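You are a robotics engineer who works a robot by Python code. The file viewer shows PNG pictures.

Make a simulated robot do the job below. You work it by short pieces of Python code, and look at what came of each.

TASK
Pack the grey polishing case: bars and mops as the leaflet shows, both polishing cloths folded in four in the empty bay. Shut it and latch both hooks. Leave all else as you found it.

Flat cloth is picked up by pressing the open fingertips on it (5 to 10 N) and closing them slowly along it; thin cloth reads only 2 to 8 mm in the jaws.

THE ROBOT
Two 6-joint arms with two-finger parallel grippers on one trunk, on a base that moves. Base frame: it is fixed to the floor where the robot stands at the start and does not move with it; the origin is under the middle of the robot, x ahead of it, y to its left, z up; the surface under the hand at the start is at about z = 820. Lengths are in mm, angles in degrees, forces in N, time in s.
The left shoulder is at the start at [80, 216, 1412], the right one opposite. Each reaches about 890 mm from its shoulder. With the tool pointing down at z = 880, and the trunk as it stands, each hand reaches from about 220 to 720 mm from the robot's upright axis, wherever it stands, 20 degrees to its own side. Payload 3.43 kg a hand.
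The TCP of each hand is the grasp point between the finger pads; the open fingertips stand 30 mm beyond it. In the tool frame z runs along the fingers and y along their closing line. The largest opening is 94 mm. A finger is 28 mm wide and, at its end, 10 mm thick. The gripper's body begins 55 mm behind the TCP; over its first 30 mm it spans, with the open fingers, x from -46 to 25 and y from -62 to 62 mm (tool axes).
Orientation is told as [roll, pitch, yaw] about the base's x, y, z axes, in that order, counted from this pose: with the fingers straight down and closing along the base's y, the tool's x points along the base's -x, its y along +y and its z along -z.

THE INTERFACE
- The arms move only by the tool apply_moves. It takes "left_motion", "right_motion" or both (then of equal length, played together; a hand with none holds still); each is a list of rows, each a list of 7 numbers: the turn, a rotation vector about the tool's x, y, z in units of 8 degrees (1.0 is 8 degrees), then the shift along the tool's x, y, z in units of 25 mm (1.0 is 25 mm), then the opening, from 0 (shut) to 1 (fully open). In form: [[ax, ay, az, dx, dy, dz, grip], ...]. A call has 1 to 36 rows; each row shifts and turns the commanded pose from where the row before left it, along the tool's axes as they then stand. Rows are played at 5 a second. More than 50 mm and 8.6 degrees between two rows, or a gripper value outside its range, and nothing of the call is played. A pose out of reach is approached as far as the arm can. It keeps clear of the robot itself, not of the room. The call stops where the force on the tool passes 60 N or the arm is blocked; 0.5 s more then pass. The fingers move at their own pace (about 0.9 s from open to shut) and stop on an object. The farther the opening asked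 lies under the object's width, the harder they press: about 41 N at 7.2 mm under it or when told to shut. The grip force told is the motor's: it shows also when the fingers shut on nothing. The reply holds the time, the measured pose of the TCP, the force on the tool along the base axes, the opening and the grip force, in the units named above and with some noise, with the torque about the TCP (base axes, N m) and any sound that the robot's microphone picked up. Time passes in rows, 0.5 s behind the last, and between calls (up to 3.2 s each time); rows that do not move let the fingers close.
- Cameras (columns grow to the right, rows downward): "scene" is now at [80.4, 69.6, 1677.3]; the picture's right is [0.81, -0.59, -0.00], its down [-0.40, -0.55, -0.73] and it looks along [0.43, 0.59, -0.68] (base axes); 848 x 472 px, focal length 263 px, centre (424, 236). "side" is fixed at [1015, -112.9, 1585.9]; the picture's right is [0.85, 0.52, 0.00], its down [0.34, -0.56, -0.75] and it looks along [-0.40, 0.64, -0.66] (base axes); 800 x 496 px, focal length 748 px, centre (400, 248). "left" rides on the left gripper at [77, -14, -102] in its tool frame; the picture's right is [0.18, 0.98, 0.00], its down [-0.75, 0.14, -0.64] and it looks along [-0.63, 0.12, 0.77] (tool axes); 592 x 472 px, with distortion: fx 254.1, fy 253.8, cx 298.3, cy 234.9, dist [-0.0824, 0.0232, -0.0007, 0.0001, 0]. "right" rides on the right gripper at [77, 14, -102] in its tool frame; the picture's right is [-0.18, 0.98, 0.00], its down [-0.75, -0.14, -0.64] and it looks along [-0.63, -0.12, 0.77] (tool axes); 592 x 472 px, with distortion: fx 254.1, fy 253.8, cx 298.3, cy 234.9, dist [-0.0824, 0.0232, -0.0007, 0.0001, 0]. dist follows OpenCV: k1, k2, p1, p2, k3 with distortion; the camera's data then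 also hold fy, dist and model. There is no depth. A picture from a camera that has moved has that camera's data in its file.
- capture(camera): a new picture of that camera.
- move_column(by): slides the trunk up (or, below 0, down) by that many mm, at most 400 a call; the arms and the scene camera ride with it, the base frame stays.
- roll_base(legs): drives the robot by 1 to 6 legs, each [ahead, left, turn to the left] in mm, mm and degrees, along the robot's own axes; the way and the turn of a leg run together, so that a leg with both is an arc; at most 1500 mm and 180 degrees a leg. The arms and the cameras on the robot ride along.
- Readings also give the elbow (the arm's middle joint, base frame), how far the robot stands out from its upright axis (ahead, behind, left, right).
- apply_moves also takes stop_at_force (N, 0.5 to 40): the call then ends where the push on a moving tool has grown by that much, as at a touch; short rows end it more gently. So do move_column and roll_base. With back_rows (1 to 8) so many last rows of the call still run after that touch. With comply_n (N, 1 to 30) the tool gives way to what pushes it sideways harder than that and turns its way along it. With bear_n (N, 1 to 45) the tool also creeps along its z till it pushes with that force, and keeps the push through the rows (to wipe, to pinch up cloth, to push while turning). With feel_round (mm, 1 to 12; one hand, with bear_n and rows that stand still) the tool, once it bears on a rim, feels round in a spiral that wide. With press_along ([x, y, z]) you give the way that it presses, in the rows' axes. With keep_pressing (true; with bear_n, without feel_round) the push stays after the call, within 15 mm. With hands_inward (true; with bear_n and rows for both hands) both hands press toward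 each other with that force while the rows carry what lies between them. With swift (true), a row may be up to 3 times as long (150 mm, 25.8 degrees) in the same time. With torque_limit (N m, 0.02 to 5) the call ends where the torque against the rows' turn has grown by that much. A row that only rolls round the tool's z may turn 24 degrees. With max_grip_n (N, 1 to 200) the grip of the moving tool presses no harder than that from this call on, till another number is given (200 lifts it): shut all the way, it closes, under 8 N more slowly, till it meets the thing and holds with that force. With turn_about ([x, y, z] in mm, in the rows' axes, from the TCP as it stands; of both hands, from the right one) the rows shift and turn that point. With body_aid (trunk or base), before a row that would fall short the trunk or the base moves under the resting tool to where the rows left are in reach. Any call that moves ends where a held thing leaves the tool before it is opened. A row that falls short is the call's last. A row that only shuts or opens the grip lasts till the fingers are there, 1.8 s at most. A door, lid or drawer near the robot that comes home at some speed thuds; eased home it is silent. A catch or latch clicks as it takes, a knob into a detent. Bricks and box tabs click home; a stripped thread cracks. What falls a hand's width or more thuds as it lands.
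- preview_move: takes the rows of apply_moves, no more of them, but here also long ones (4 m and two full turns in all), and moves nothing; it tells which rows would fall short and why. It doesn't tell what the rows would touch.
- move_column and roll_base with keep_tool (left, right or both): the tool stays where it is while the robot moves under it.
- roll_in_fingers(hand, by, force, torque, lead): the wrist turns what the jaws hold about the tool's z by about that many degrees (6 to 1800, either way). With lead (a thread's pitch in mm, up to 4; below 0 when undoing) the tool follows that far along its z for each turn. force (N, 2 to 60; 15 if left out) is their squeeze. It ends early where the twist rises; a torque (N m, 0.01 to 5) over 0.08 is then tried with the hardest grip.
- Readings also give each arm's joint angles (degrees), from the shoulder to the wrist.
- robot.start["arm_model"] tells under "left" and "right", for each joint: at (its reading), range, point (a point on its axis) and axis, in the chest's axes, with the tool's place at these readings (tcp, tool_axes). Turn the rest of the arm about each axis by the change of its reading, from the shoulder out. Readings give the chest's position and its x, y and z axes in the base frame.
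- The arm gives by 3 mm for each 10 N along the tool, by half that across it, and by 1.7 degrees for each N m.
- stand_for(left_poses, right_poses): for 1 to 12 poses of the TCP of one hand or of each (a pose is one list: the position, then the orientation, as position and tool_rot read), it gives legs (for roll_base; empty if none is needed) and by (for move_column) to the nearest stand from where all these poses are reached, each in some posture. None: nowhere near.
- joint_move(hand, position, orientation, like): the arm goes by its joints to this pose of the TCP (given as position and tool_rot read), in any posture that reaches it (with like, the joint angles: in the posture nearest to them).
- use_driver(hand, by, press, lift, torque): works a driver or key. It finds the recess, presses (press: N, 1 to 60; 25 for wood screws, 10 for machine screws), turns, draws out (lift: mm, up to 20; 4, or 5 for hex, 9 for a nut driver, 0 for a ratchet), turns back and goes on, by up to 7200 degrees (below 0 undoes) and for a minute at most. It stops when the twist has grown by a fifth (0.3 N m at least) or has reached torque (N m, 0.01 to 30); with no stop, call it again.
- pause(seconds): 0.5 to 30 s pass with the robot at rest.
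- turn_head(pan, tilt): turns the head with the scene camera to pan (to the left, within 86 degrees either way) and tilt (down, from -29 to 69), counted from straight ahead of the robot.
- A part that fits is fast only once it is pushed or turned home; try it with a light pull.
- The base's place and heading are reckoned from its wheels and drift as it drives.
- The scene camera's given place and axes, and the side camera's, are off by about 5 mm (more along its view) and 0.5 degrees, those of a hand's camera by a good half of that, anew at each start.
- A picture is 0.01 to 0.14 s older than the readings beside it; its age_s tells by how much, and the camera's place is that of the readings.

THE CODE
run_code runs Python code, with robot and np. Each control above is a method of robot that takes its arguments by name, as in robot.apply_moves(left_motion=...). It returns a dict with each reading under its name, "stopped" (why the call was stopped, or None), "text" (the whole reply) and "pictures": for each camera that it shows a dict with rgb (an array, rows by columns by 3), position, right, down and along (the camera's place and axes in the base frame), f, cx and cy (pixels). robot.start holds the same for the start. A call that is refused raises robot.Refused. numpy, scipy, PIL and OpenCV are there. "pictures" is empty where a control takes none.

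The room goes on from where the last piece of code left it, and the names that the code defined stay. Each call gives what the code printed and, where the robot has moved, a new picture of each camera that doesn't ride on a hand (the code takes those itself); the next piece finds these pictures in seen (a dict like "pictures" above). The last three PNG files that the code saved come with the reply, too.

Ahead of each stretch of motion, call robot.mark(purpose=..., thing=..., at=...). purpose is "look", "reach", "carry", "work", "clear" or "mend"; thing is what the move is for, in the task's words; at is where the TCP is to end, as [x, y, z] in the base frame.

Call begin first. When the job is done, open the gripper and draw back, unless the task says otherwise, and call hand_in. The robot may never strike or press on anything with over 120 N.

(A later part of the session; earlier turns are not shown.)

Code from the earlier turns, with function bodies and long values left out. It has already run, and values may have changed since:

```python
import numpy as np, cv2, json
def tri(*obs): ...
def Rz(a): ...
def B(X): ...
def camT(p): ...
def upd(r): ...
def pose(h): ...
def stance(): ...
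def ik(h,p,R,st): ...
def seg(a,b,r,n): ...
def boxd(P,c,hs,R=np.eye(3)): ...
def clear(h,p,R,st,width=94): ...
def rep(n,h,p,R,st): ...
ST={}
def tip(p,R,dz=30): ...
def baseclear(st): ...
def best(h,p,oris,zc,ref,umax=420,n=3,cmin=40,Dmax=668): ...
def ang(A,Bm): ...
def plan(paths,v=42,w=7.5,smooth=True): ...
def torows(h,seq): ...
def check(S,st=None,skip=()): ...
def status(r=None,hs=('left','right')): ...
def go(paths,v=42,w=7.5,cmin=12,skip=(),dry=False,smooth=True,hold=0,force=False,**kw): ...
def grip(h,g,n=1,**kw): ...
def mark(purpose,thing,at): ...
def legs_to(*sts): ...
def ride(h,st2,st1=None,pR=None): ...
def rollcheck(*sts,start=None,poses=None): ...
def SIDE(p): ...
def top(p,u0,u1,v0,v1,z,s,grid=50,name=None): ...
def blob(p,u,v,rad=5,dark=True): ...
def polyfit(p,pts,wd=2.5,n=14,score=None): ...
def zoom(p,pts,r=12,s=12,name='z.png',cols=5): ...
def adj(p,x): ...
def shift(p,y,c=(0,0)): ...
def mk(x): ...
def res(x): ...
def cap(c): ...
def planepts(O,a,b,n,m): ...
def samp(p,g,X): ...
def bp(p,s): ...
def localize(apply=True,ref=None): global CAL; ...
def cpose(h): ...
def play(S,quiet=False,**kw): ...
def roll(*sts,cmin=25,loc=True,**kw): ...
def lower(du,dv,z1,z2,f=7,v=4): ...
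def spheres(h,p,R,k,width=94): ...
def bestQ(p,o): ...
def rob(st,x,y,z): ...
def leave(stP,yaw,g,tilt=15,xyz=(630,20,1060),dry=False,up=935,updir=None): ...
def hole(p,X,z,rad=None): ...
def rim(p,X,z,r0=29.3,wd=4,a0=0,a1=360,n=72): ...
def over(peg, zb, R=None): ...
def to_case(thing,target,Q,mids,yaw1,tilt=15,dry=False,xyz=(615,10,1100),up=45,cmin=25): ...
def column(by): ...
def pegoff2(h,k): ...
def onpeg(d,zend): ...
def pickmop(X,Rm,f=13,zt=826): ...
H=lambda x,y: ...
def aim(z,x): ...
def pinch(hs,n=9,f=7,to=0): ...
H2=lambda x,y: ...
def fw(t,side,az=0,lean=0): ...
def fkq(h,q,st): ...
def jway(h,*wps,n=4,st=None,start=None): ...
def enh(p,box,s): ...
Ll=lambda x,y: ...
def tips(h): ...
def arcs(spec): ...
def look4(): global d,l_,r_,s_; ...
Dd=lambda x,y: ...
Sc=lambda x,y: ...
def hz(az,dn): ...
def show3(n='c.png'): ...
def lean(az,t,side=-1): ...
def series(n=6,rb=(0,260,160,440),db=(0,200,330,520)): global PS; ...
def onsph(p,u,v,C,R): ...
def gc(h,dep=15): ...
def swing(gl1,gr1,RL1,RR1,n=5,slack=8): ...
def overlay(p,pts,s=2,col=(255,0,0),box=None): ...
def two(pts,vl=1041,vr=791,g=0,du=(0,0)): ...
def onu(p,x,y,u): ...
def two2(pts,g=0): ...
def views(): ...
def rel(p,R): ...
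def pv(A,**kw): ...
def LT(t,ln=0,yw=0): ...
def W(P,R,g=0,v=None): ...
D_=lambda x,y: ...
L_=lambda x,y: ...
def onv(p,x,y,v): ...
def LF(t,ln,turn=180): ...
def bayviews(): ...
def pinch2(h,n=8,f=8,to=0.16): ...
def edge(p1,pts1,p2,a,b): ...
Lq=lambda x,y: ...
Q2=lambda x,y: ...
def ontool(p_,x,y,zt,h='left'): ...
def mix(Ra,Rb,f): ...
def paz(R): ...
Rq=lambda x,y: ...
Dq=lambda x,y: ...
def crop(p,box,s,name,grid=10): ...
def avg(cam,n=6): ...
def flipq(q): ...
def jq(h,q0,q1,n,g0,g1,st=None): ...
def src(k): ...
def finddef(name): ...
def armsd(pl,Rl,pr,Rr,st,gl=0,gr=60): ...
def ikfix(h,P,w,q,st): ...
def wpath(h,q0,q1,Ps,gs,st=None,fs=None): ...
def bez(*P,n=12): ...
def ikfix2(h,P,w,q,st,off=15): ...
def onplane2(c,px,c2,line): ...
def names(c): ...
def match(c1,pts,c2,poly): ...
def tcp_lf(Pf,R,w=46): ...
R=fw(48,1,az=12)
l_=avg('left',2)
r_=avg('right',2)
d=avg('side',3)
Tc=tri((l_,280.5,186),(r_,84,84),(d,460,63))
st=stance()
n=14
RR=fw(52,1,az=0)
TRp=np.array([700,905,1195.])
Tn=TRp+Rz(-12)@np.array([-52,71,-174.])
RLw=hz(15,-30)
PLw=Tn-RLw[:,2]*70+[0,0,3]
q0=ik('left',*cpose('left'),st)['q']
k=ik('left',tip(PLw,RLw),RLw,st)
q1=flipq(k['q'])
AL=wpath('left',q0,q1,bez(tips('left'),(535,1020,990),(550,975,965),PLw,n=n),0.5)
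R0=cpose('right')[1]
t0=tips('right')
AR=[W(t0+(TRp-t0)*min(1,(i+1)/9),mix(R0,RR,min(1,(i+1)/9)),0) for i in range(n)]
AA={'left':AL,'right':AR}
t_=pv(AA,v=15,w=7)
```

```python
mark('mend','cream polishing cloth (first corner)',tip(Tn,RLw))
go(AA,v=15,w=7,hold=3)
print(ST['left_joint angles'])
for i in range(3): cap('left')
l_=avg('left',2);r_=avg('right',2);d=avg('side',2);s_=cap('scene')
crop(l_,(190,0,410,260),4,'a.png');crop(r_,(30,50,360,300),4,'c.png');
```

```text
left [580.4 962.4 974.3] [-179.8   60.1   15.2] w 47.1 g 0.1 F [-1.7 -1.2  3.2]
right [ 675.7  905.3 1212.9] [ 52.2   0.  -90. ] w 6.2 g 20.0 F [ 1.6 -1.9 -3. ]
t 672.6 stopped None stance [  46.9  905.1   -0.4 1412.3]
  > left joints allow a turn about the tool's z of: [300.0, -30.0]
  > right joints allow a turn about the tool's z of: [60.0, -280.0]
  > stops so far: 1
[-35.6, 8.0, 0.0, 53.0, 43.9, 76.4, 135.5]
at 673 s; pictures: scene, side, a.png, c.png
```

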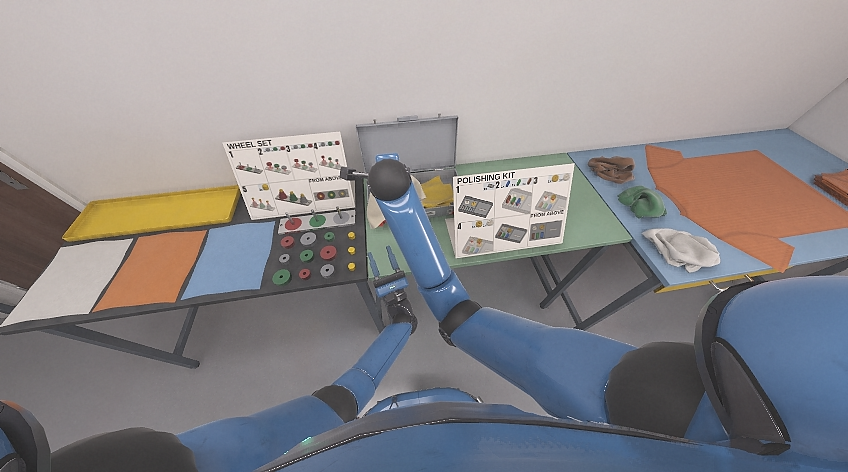

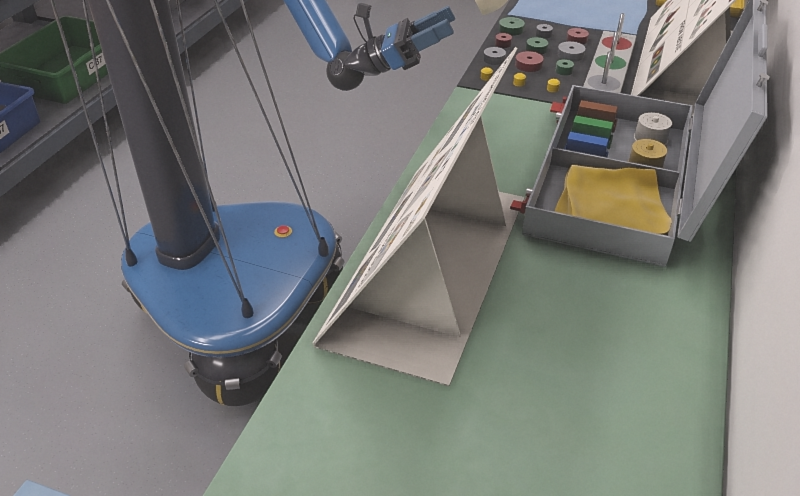

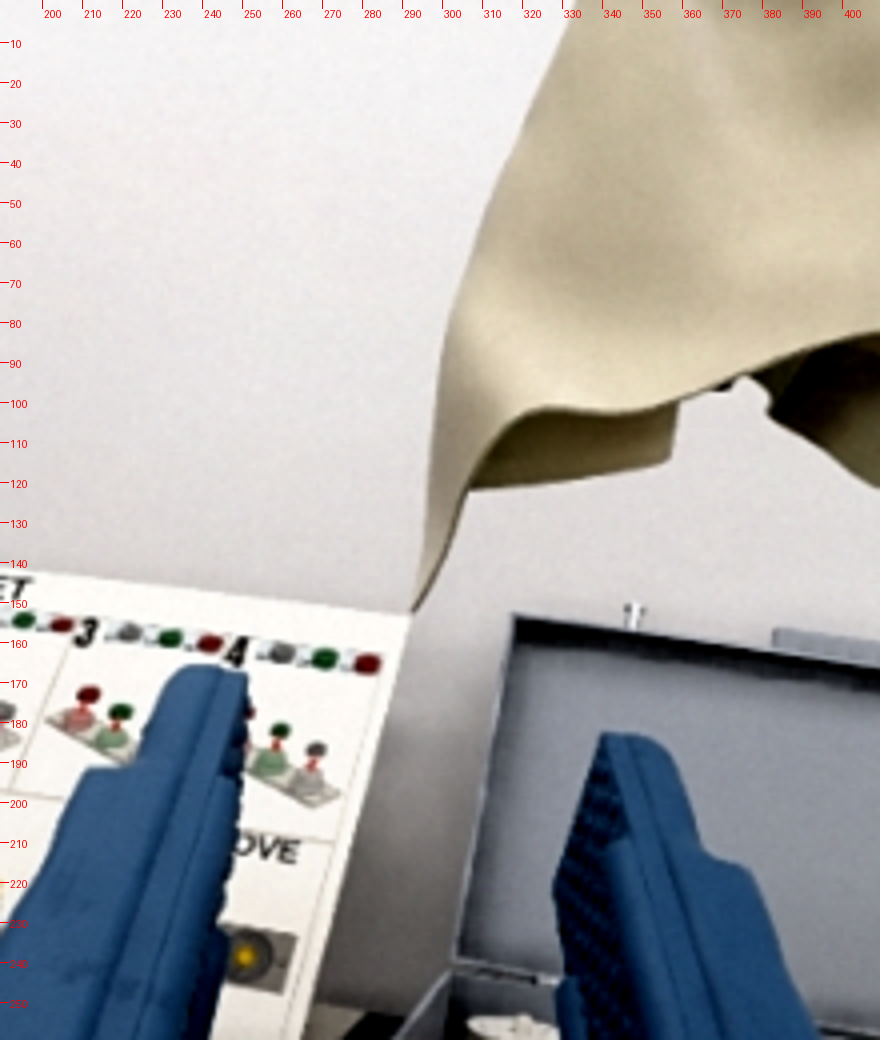

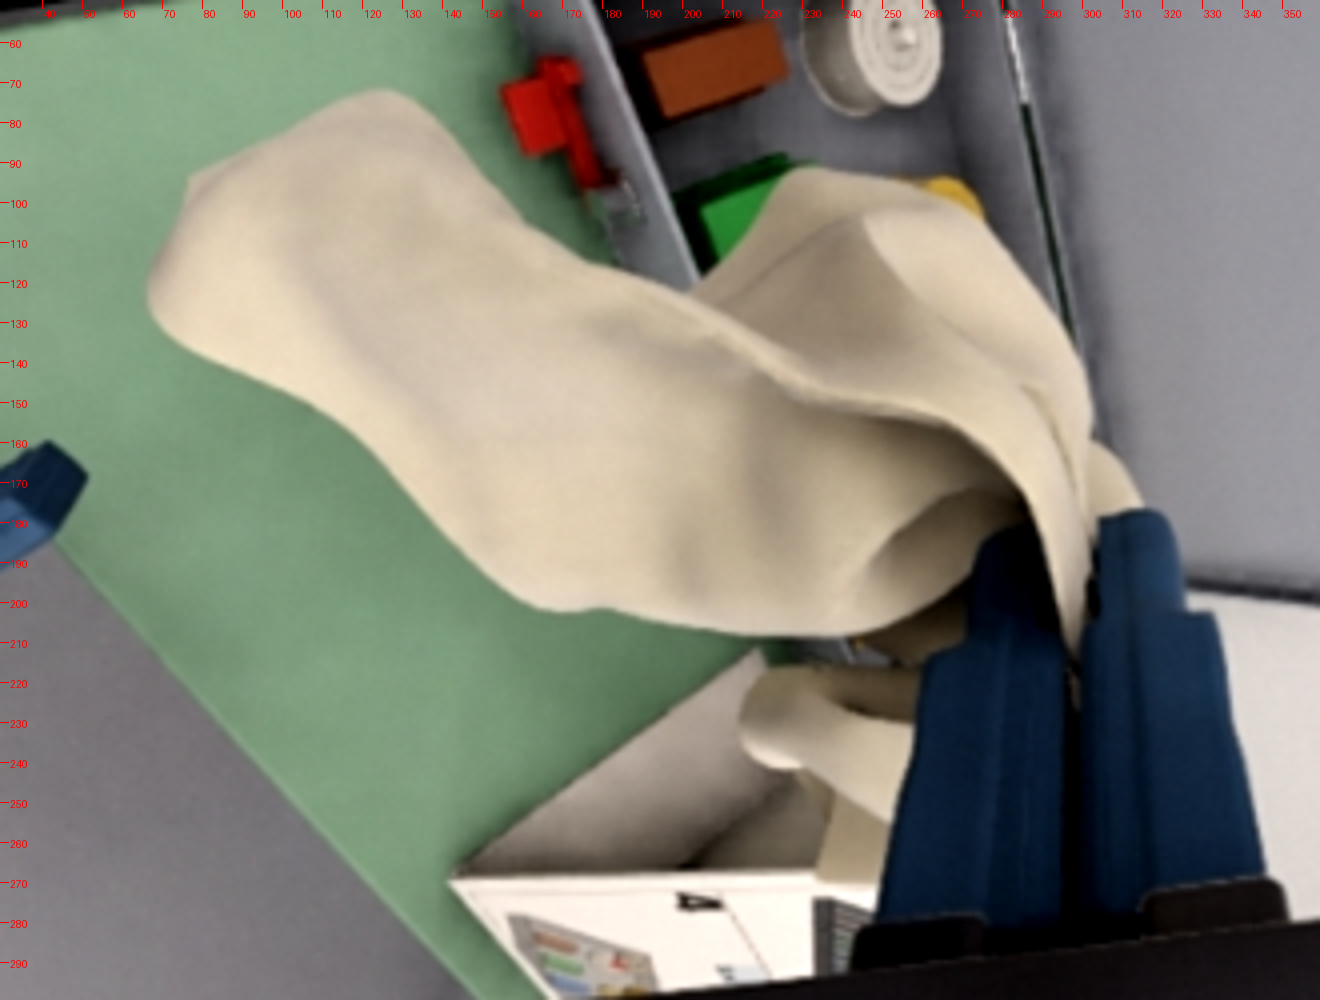

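```python
p,R=pose('left')
X=tri((l_,293,152),(r_,77,94));print(X,R.T@(X[0]-p))
E1=match(l_,[(299,141),(304,127),(308,115),(314,106),(325,101)],r_,[(77,94),(74,105),(68,116),(66,124),(72,134),(90,143),(110,153)]);print(((E1-p)@R).round())
E2=match(l_,[(295,140),(296.5,120),(298,100),(301,82)],r_,[(77,94),(90,88),(103,80),(115,74),(126,72),(136,76),(146,88)]);print(((E2-p)@R).round())
```

```text
(array([ 664.4,  984.9, 1022.1]), [4.275589475185798, 4.2755894751858285]) [-1.9  0.1 99.2]
(299, 141) [77. 94.] [ 663.  983. 1031.] 4.7
(304, 127) [77. 94.] [ 661.  982. 1042.] 1.9
(308, 115) [76.9 94.3] [ 659.  981. 1051.] 0.0
(314, 106) [ 74.3 103.9] [ 653.  976. 1056.] 0.0
(325, 101) [ 66.1 123.6] [ 641.  967. 1057.] 0.0
[[  7.   1. 102.]
 [ 17.   2. 105.]
 [ 26.   3. 108.]
 [ 34.   5. 104.]
 [ 41.  11.  93.]]
(295, 140) [77. 94.] [ 662.  985. 1031.] 7.9
(296.5, 120) [77. 94.] [ 659.  985. 1046.] 8.3
(298, 100) [77. 94.] [ 656.  985. 1060.] 8.8
(301, 82) [77. 94.] [ 653.  985. 1073.] 7.9
[[  7.  -0. 102.]
 [ 21.  -1. 107.]
 [ 35.  -3. 111.]
 [ 47.  -3. 115.]]
at 673 s; pictures: none, as the robot has not moved
```

```python
p,R=cpose('left')
go({'left':[(p+R@np.array([9,1,93.]),R,0.4,14)]},hold=1)
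l_=avg('left',2);r_=avg('right',2)
crop(l_,(200,60,400,280),5,'a.png');crop(r_,(20,40,200,200),6,'c.png');
```

```text
left [ 653.9  981.4 1029. ] [-179.9   60.1   15.2] w 37.1 g 0.1 F [-2.9 -0.2  3.6]
t 674.8 stopped None stance [  46.9  905.2   -0.4 1412.3]
  > left joints allow a turn about the tool's z of: [300.0, -30.0]
  > stops so far: 1
at 675 s; pictures: scene, side, a.png, c.png
```

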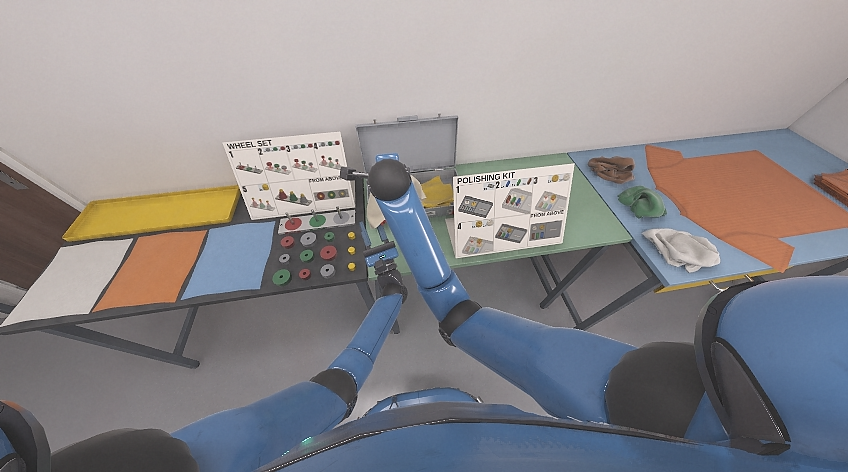

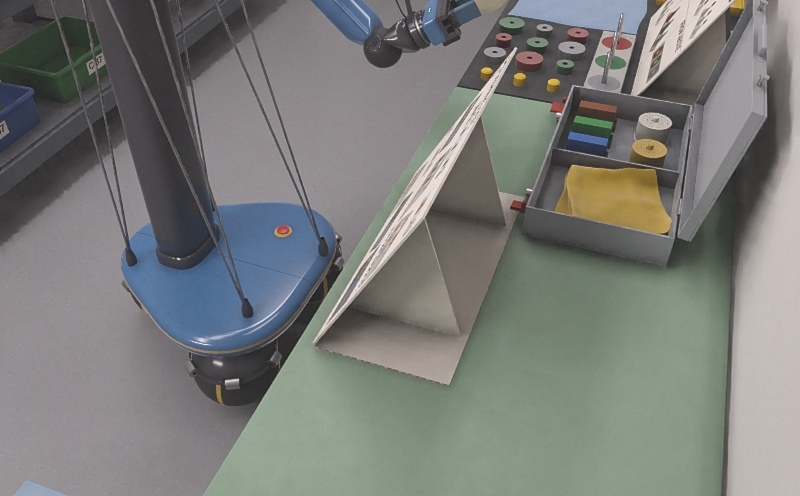

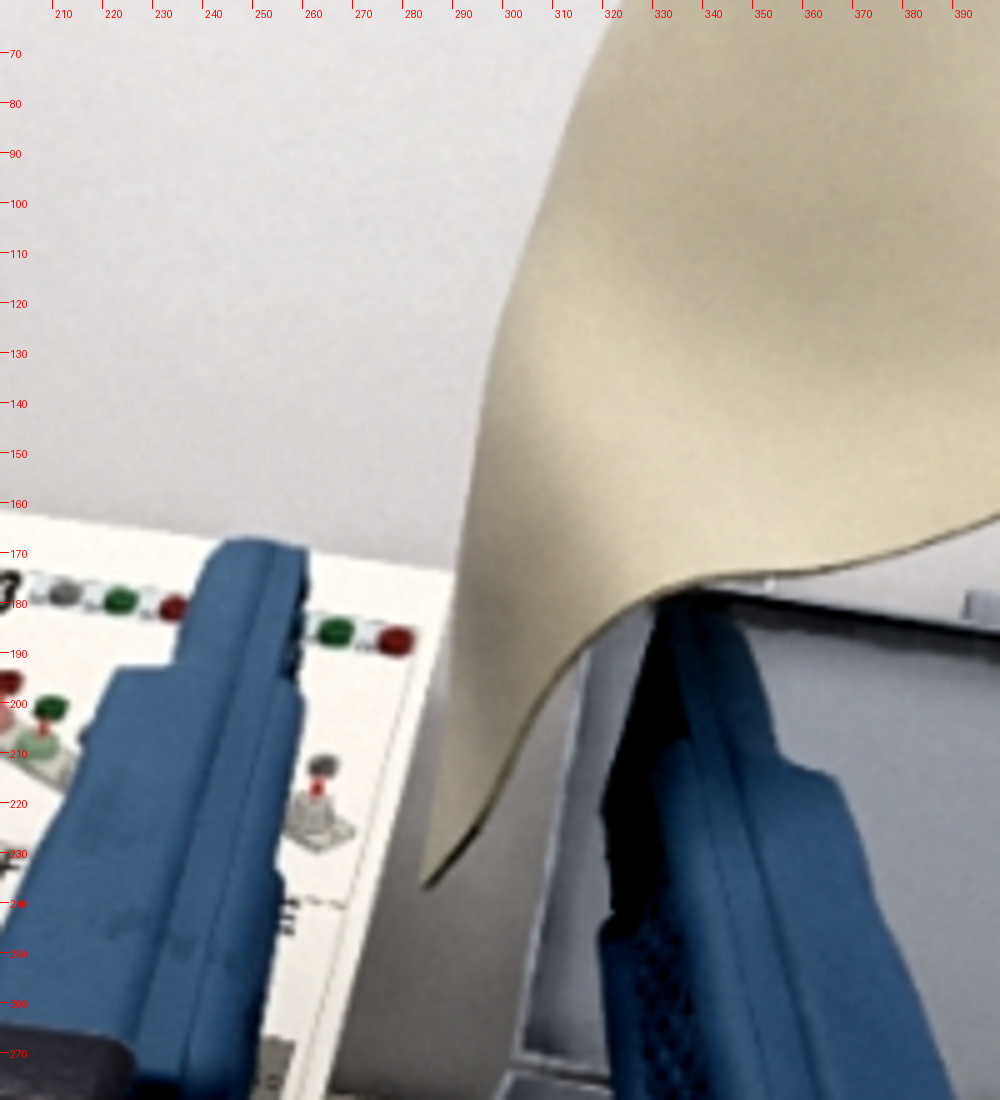

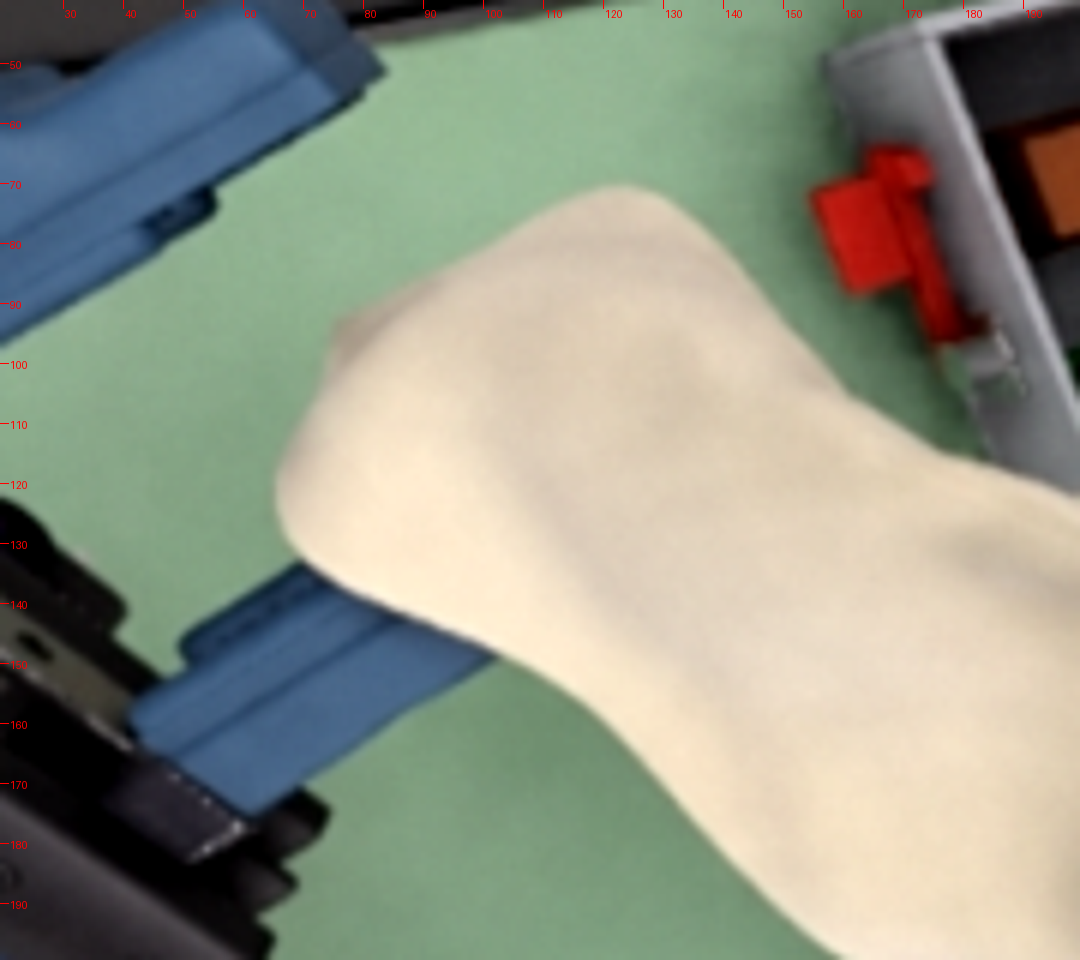

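```python
p,R=cpose('left')
X=tri((l_,284.5,237),(r_,75.5,93));tt=R.T@(X[0]-p);print(X,tt)
dz=float(np.clip(tt[2]-5,-5,8));dx=float(np.clip(tt[0]+11,-4,4))
go({'left':[(p+R@np.array([dx,-1,dz]),R,0.2,2),(p+R@np.array([dx,-1.5,dz]),R,0.0,1)]},hold=3,max_grip_n=200)
l_=avg('left',2);crop(l_,(200,60,400,280),5,'a.png');
```

```text
(array([ 664.4,  985.5, 1020.1]), [3.954467786602831, 3.9544677866027196]) [-12.7  -1.1   5.5]
left [ 655.3  983.3 1027.2] [-179.8   60.2   15.3] w 5.3 g 42.4 F [-3.1 -0.6  2.6]
t 677.3 stopped None stance [  47.   905.1   -0.4 1412.3]
  > left joints allow a turn about the tool's z of: [300.0, -30.0]
  > stops so far: 1
at 679 s; pictures: scene, side, a.png
```

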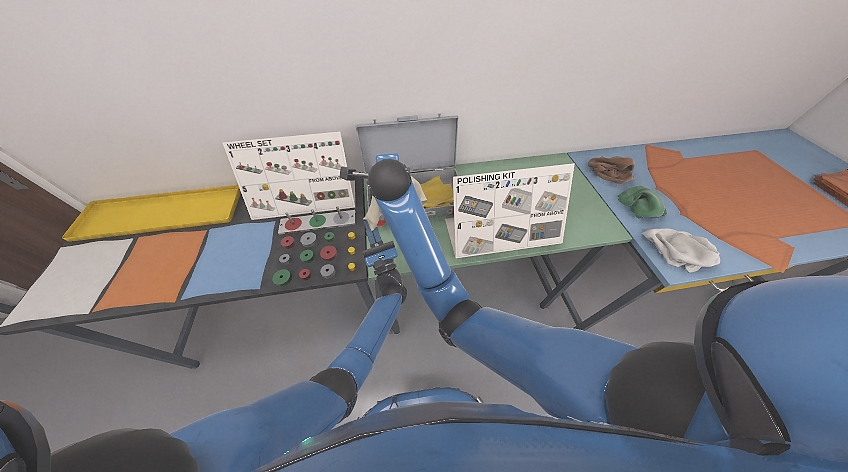

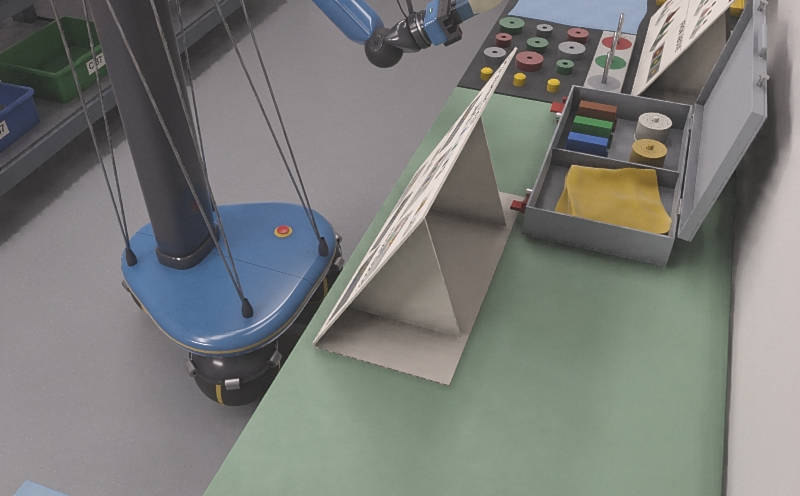

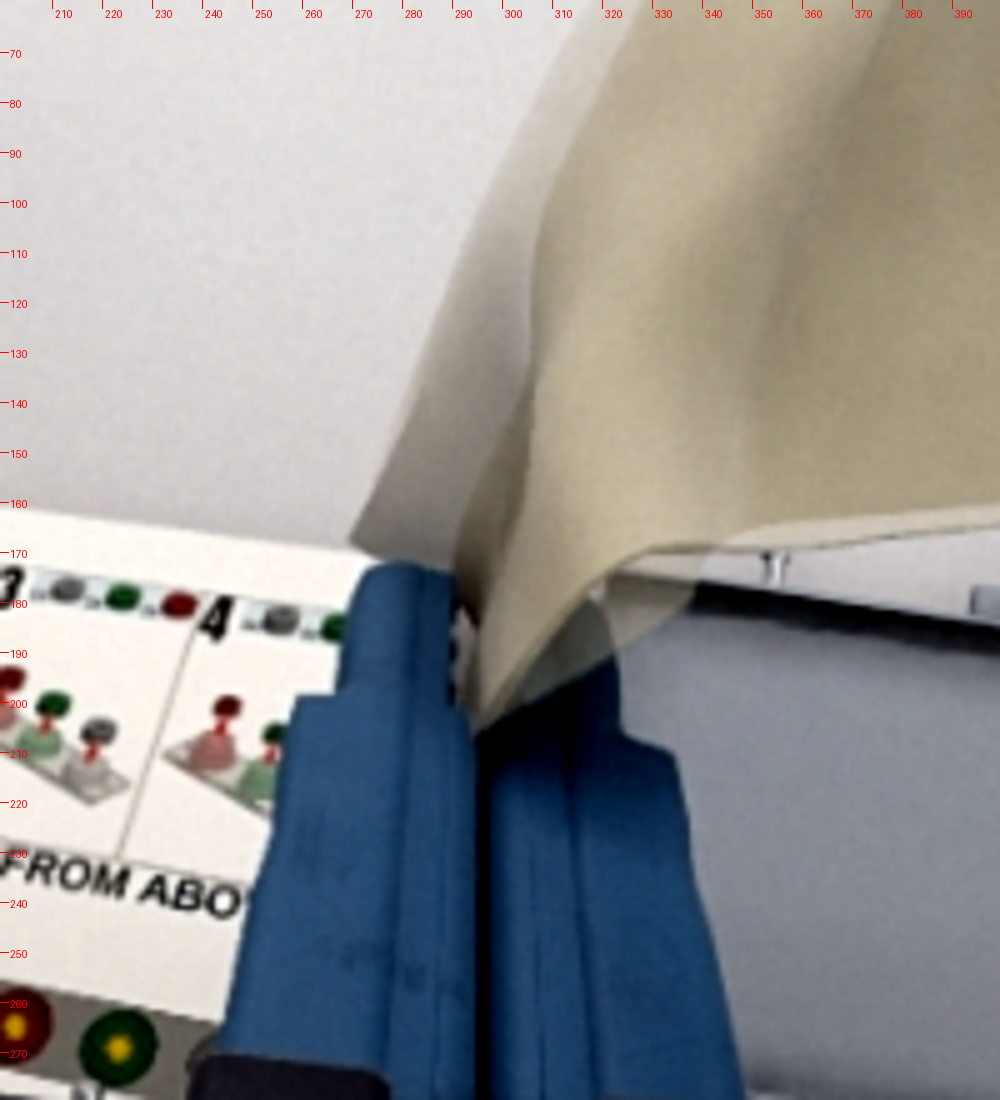

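```python
r=upd(robot.pause(seconds=0.5));print(ST['left_gripper_width'],ST['left_grasp_force'],ST['right_gripper_width'],ST['right_grasp_force'])
l_=cap('left');r_=cap('right');crop(l_,(200,0,460,280),4,'a.png');crop(r_,(10,40,360,300),4,'c.png');
```

```text
5.5 40.9 6.2 19.6
at 683 s; pictures: scene, side, a.png, c.png
```

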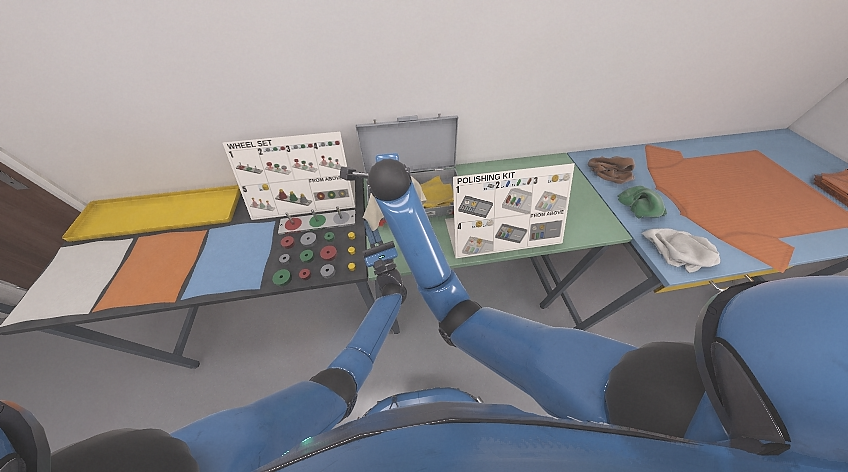

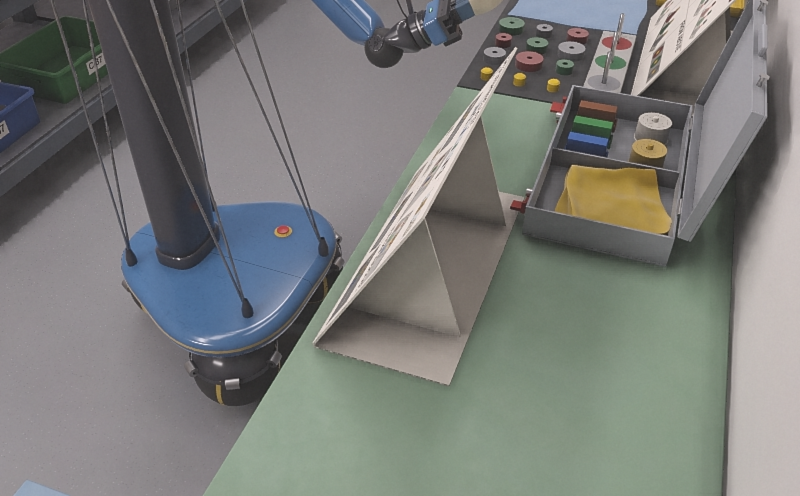

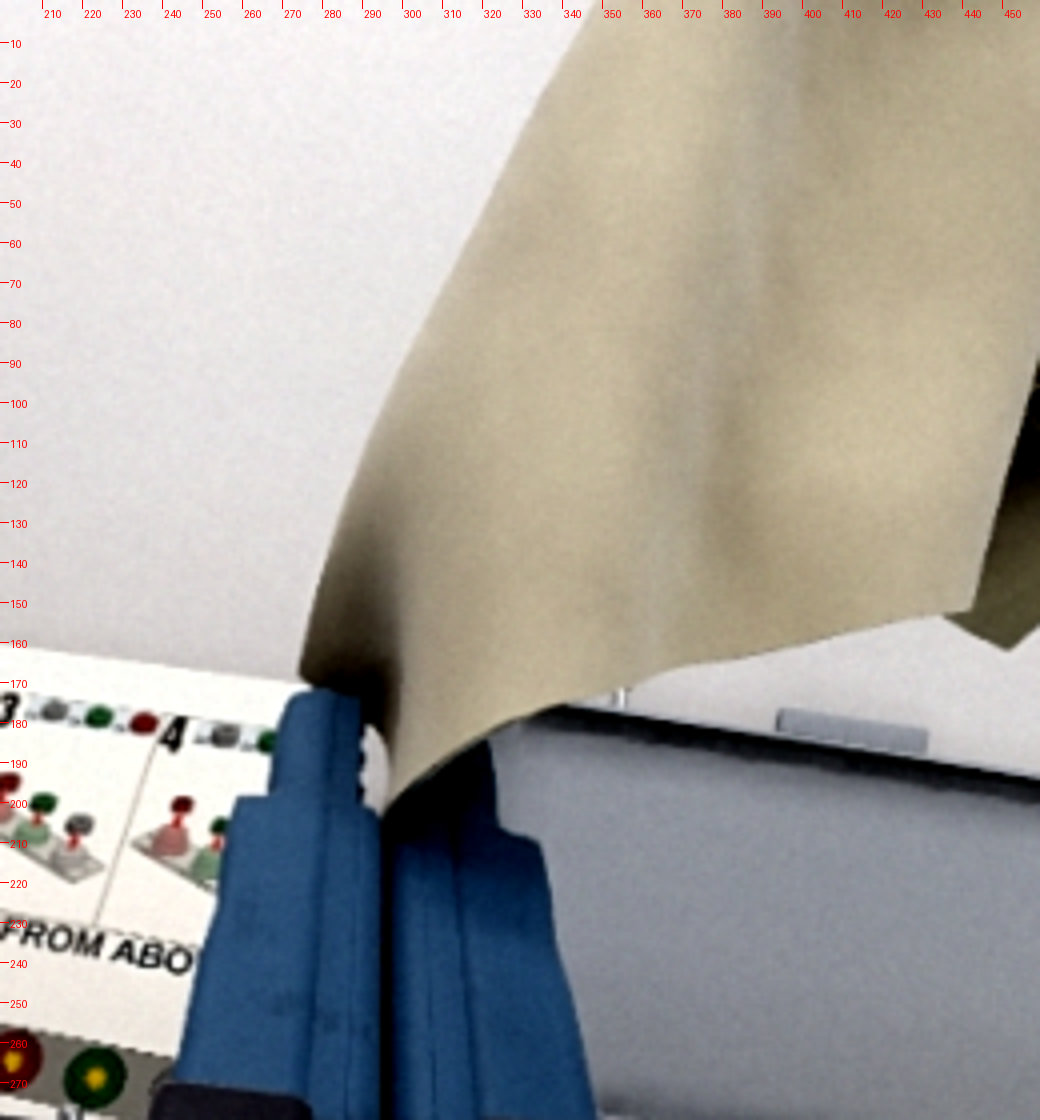

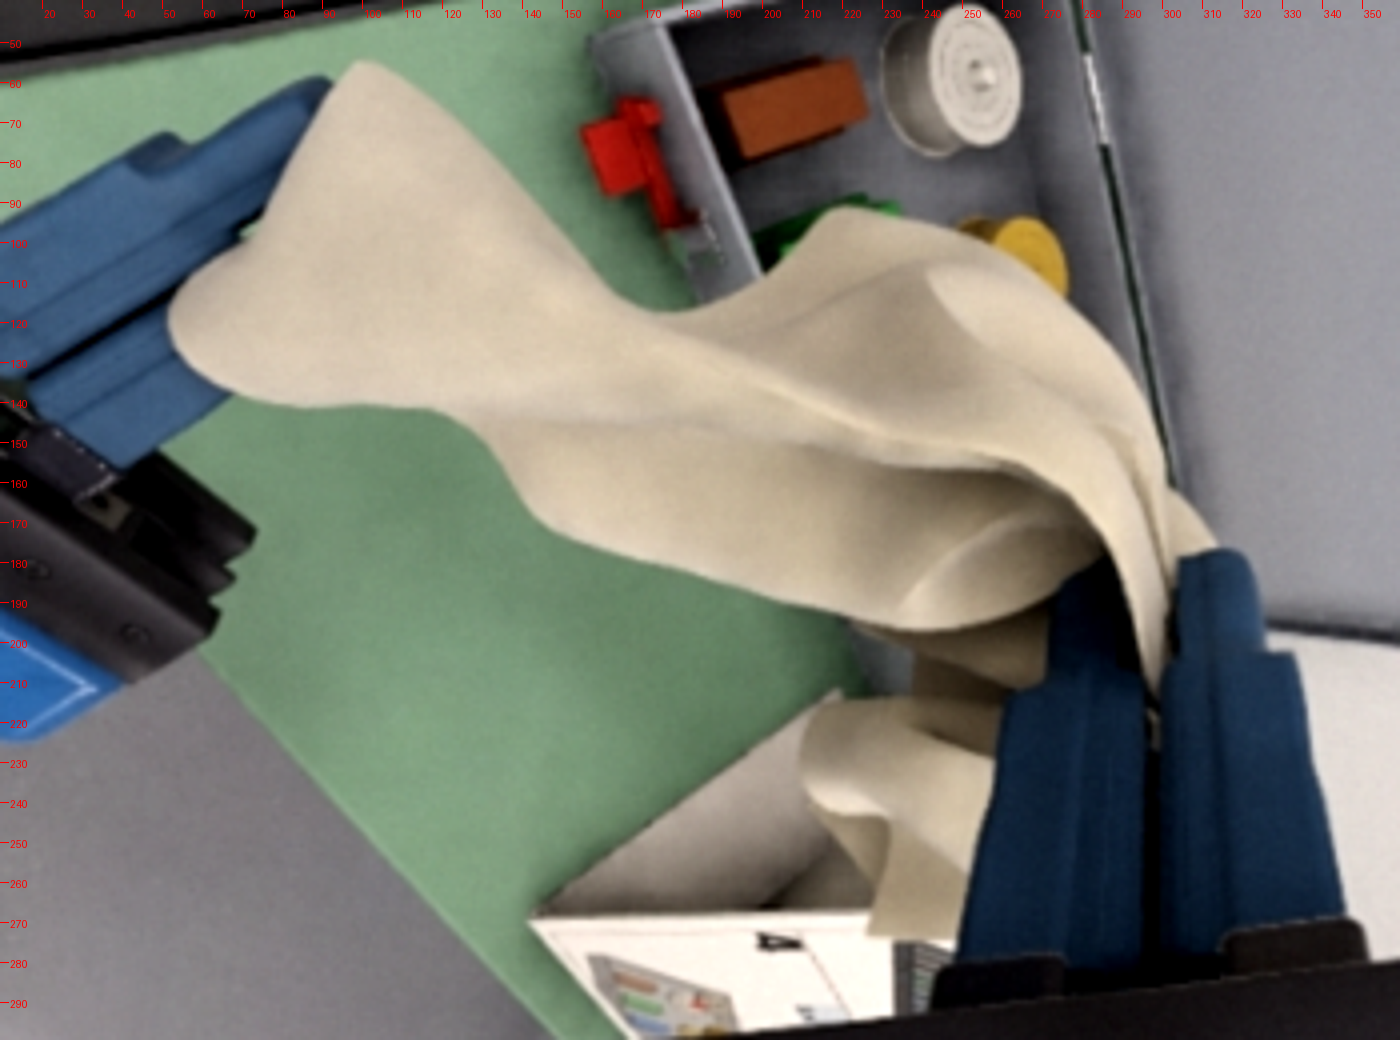

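```python
r=grip('left',0.22,n=4)
l_=cap('left');crop(l_,(200,0,460,280),4,'a.png');
```

```text
left [ 654.6  983.6 1027.4] [-179.8   60.2   15.3] w 20.5 g 0.0 F [-2.5 -0.8  2.9]
t 684.8 stopped None stance [  46.9  905.2   -0.4 1412.3]
  > left joints allow a turn about the tool's z of: [300.0, -30.0]
  > stops so far: 1
at 686 s; pictures: scene, side, a.png
```

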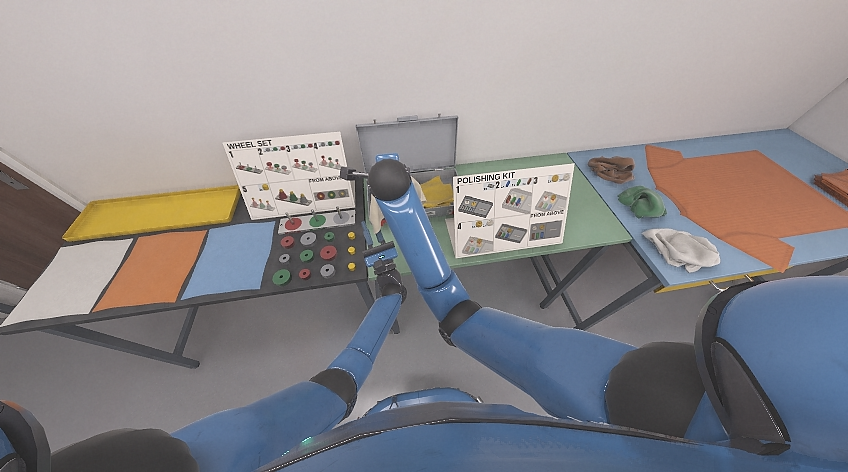

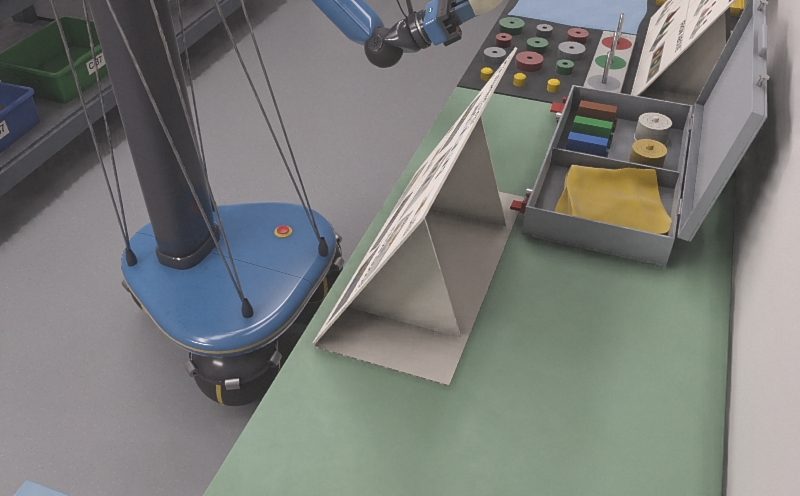

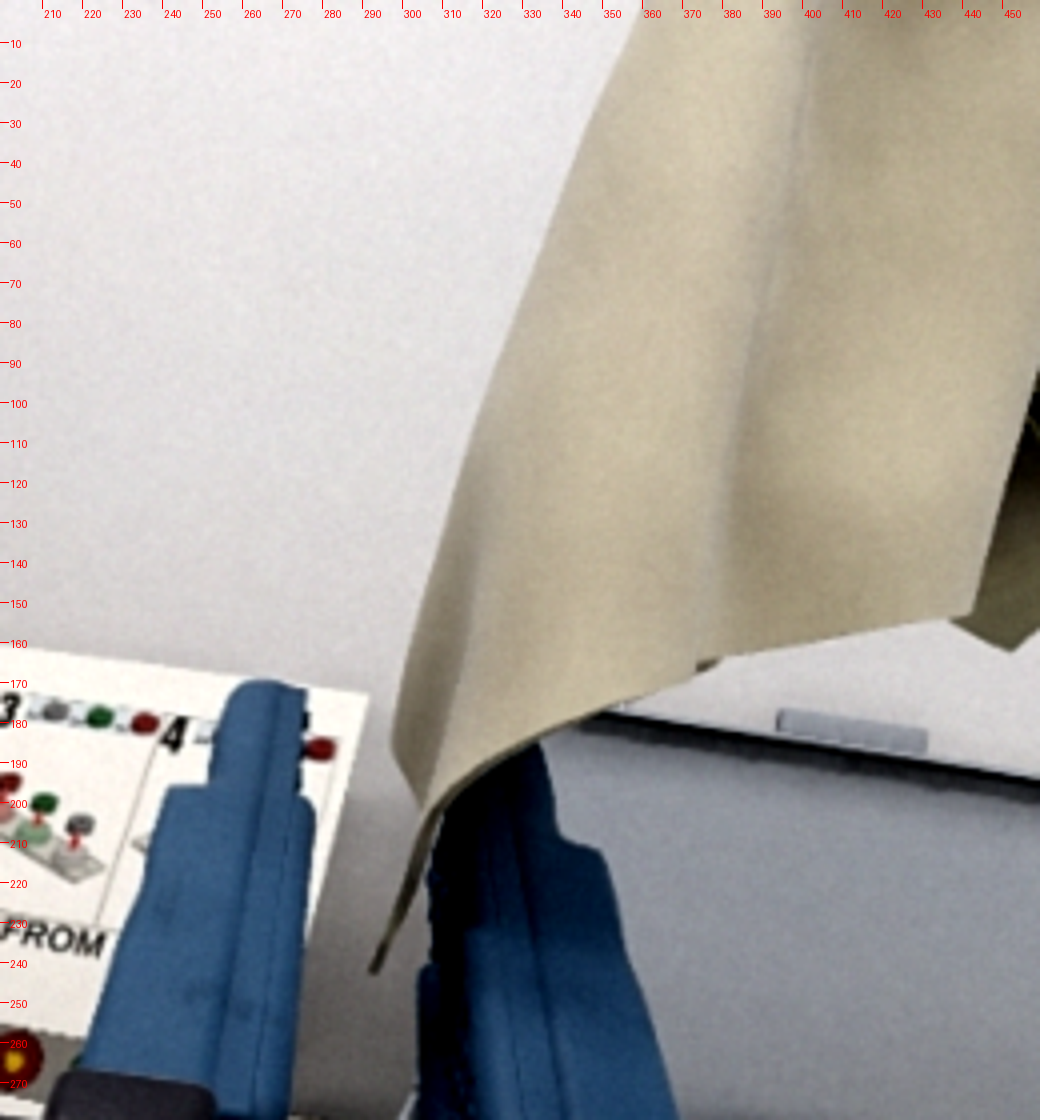

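```python
p,R=cpose('left');R2=R@Rz(8)
go({'left':[(p+R@np.array([-1.5,5,0.]),R2,0.16,2),(p+R@np.array([-2,7,0.]),R2,0.05,0.6)]},hold=1,smooth=False)
r=grip('left',0,n=3)
l_=cap('left');crop(l_,(200,0,460,280),4,'a.png');
```

```text
left [ 657.7  977.3 1025.3] [-166.7   59.3   30.4] w 6.0 g 33.3 F [-2.6 -1.4  3.3]
t 688.2 stopped None stance [  47.1  905.2   -0.4 1412.3]
  > left joints allow a turn about the tool's z of: [300.0, -40.0]
  > stops so far: 1
left [ 658.   977.  1025.5] [-166.8   59.3   30.4] w 6.0 g 41.2 F [-2.6  1.9  2.4]
t 689.6 stopped None stance [  46.8  905.2   -0.4 1412.3]
  > left joints allow a turn about the tool's z of: [300.0, -40.0]
  > stops so far: 1
at 691 s; pictures: scene, side, a.png
```

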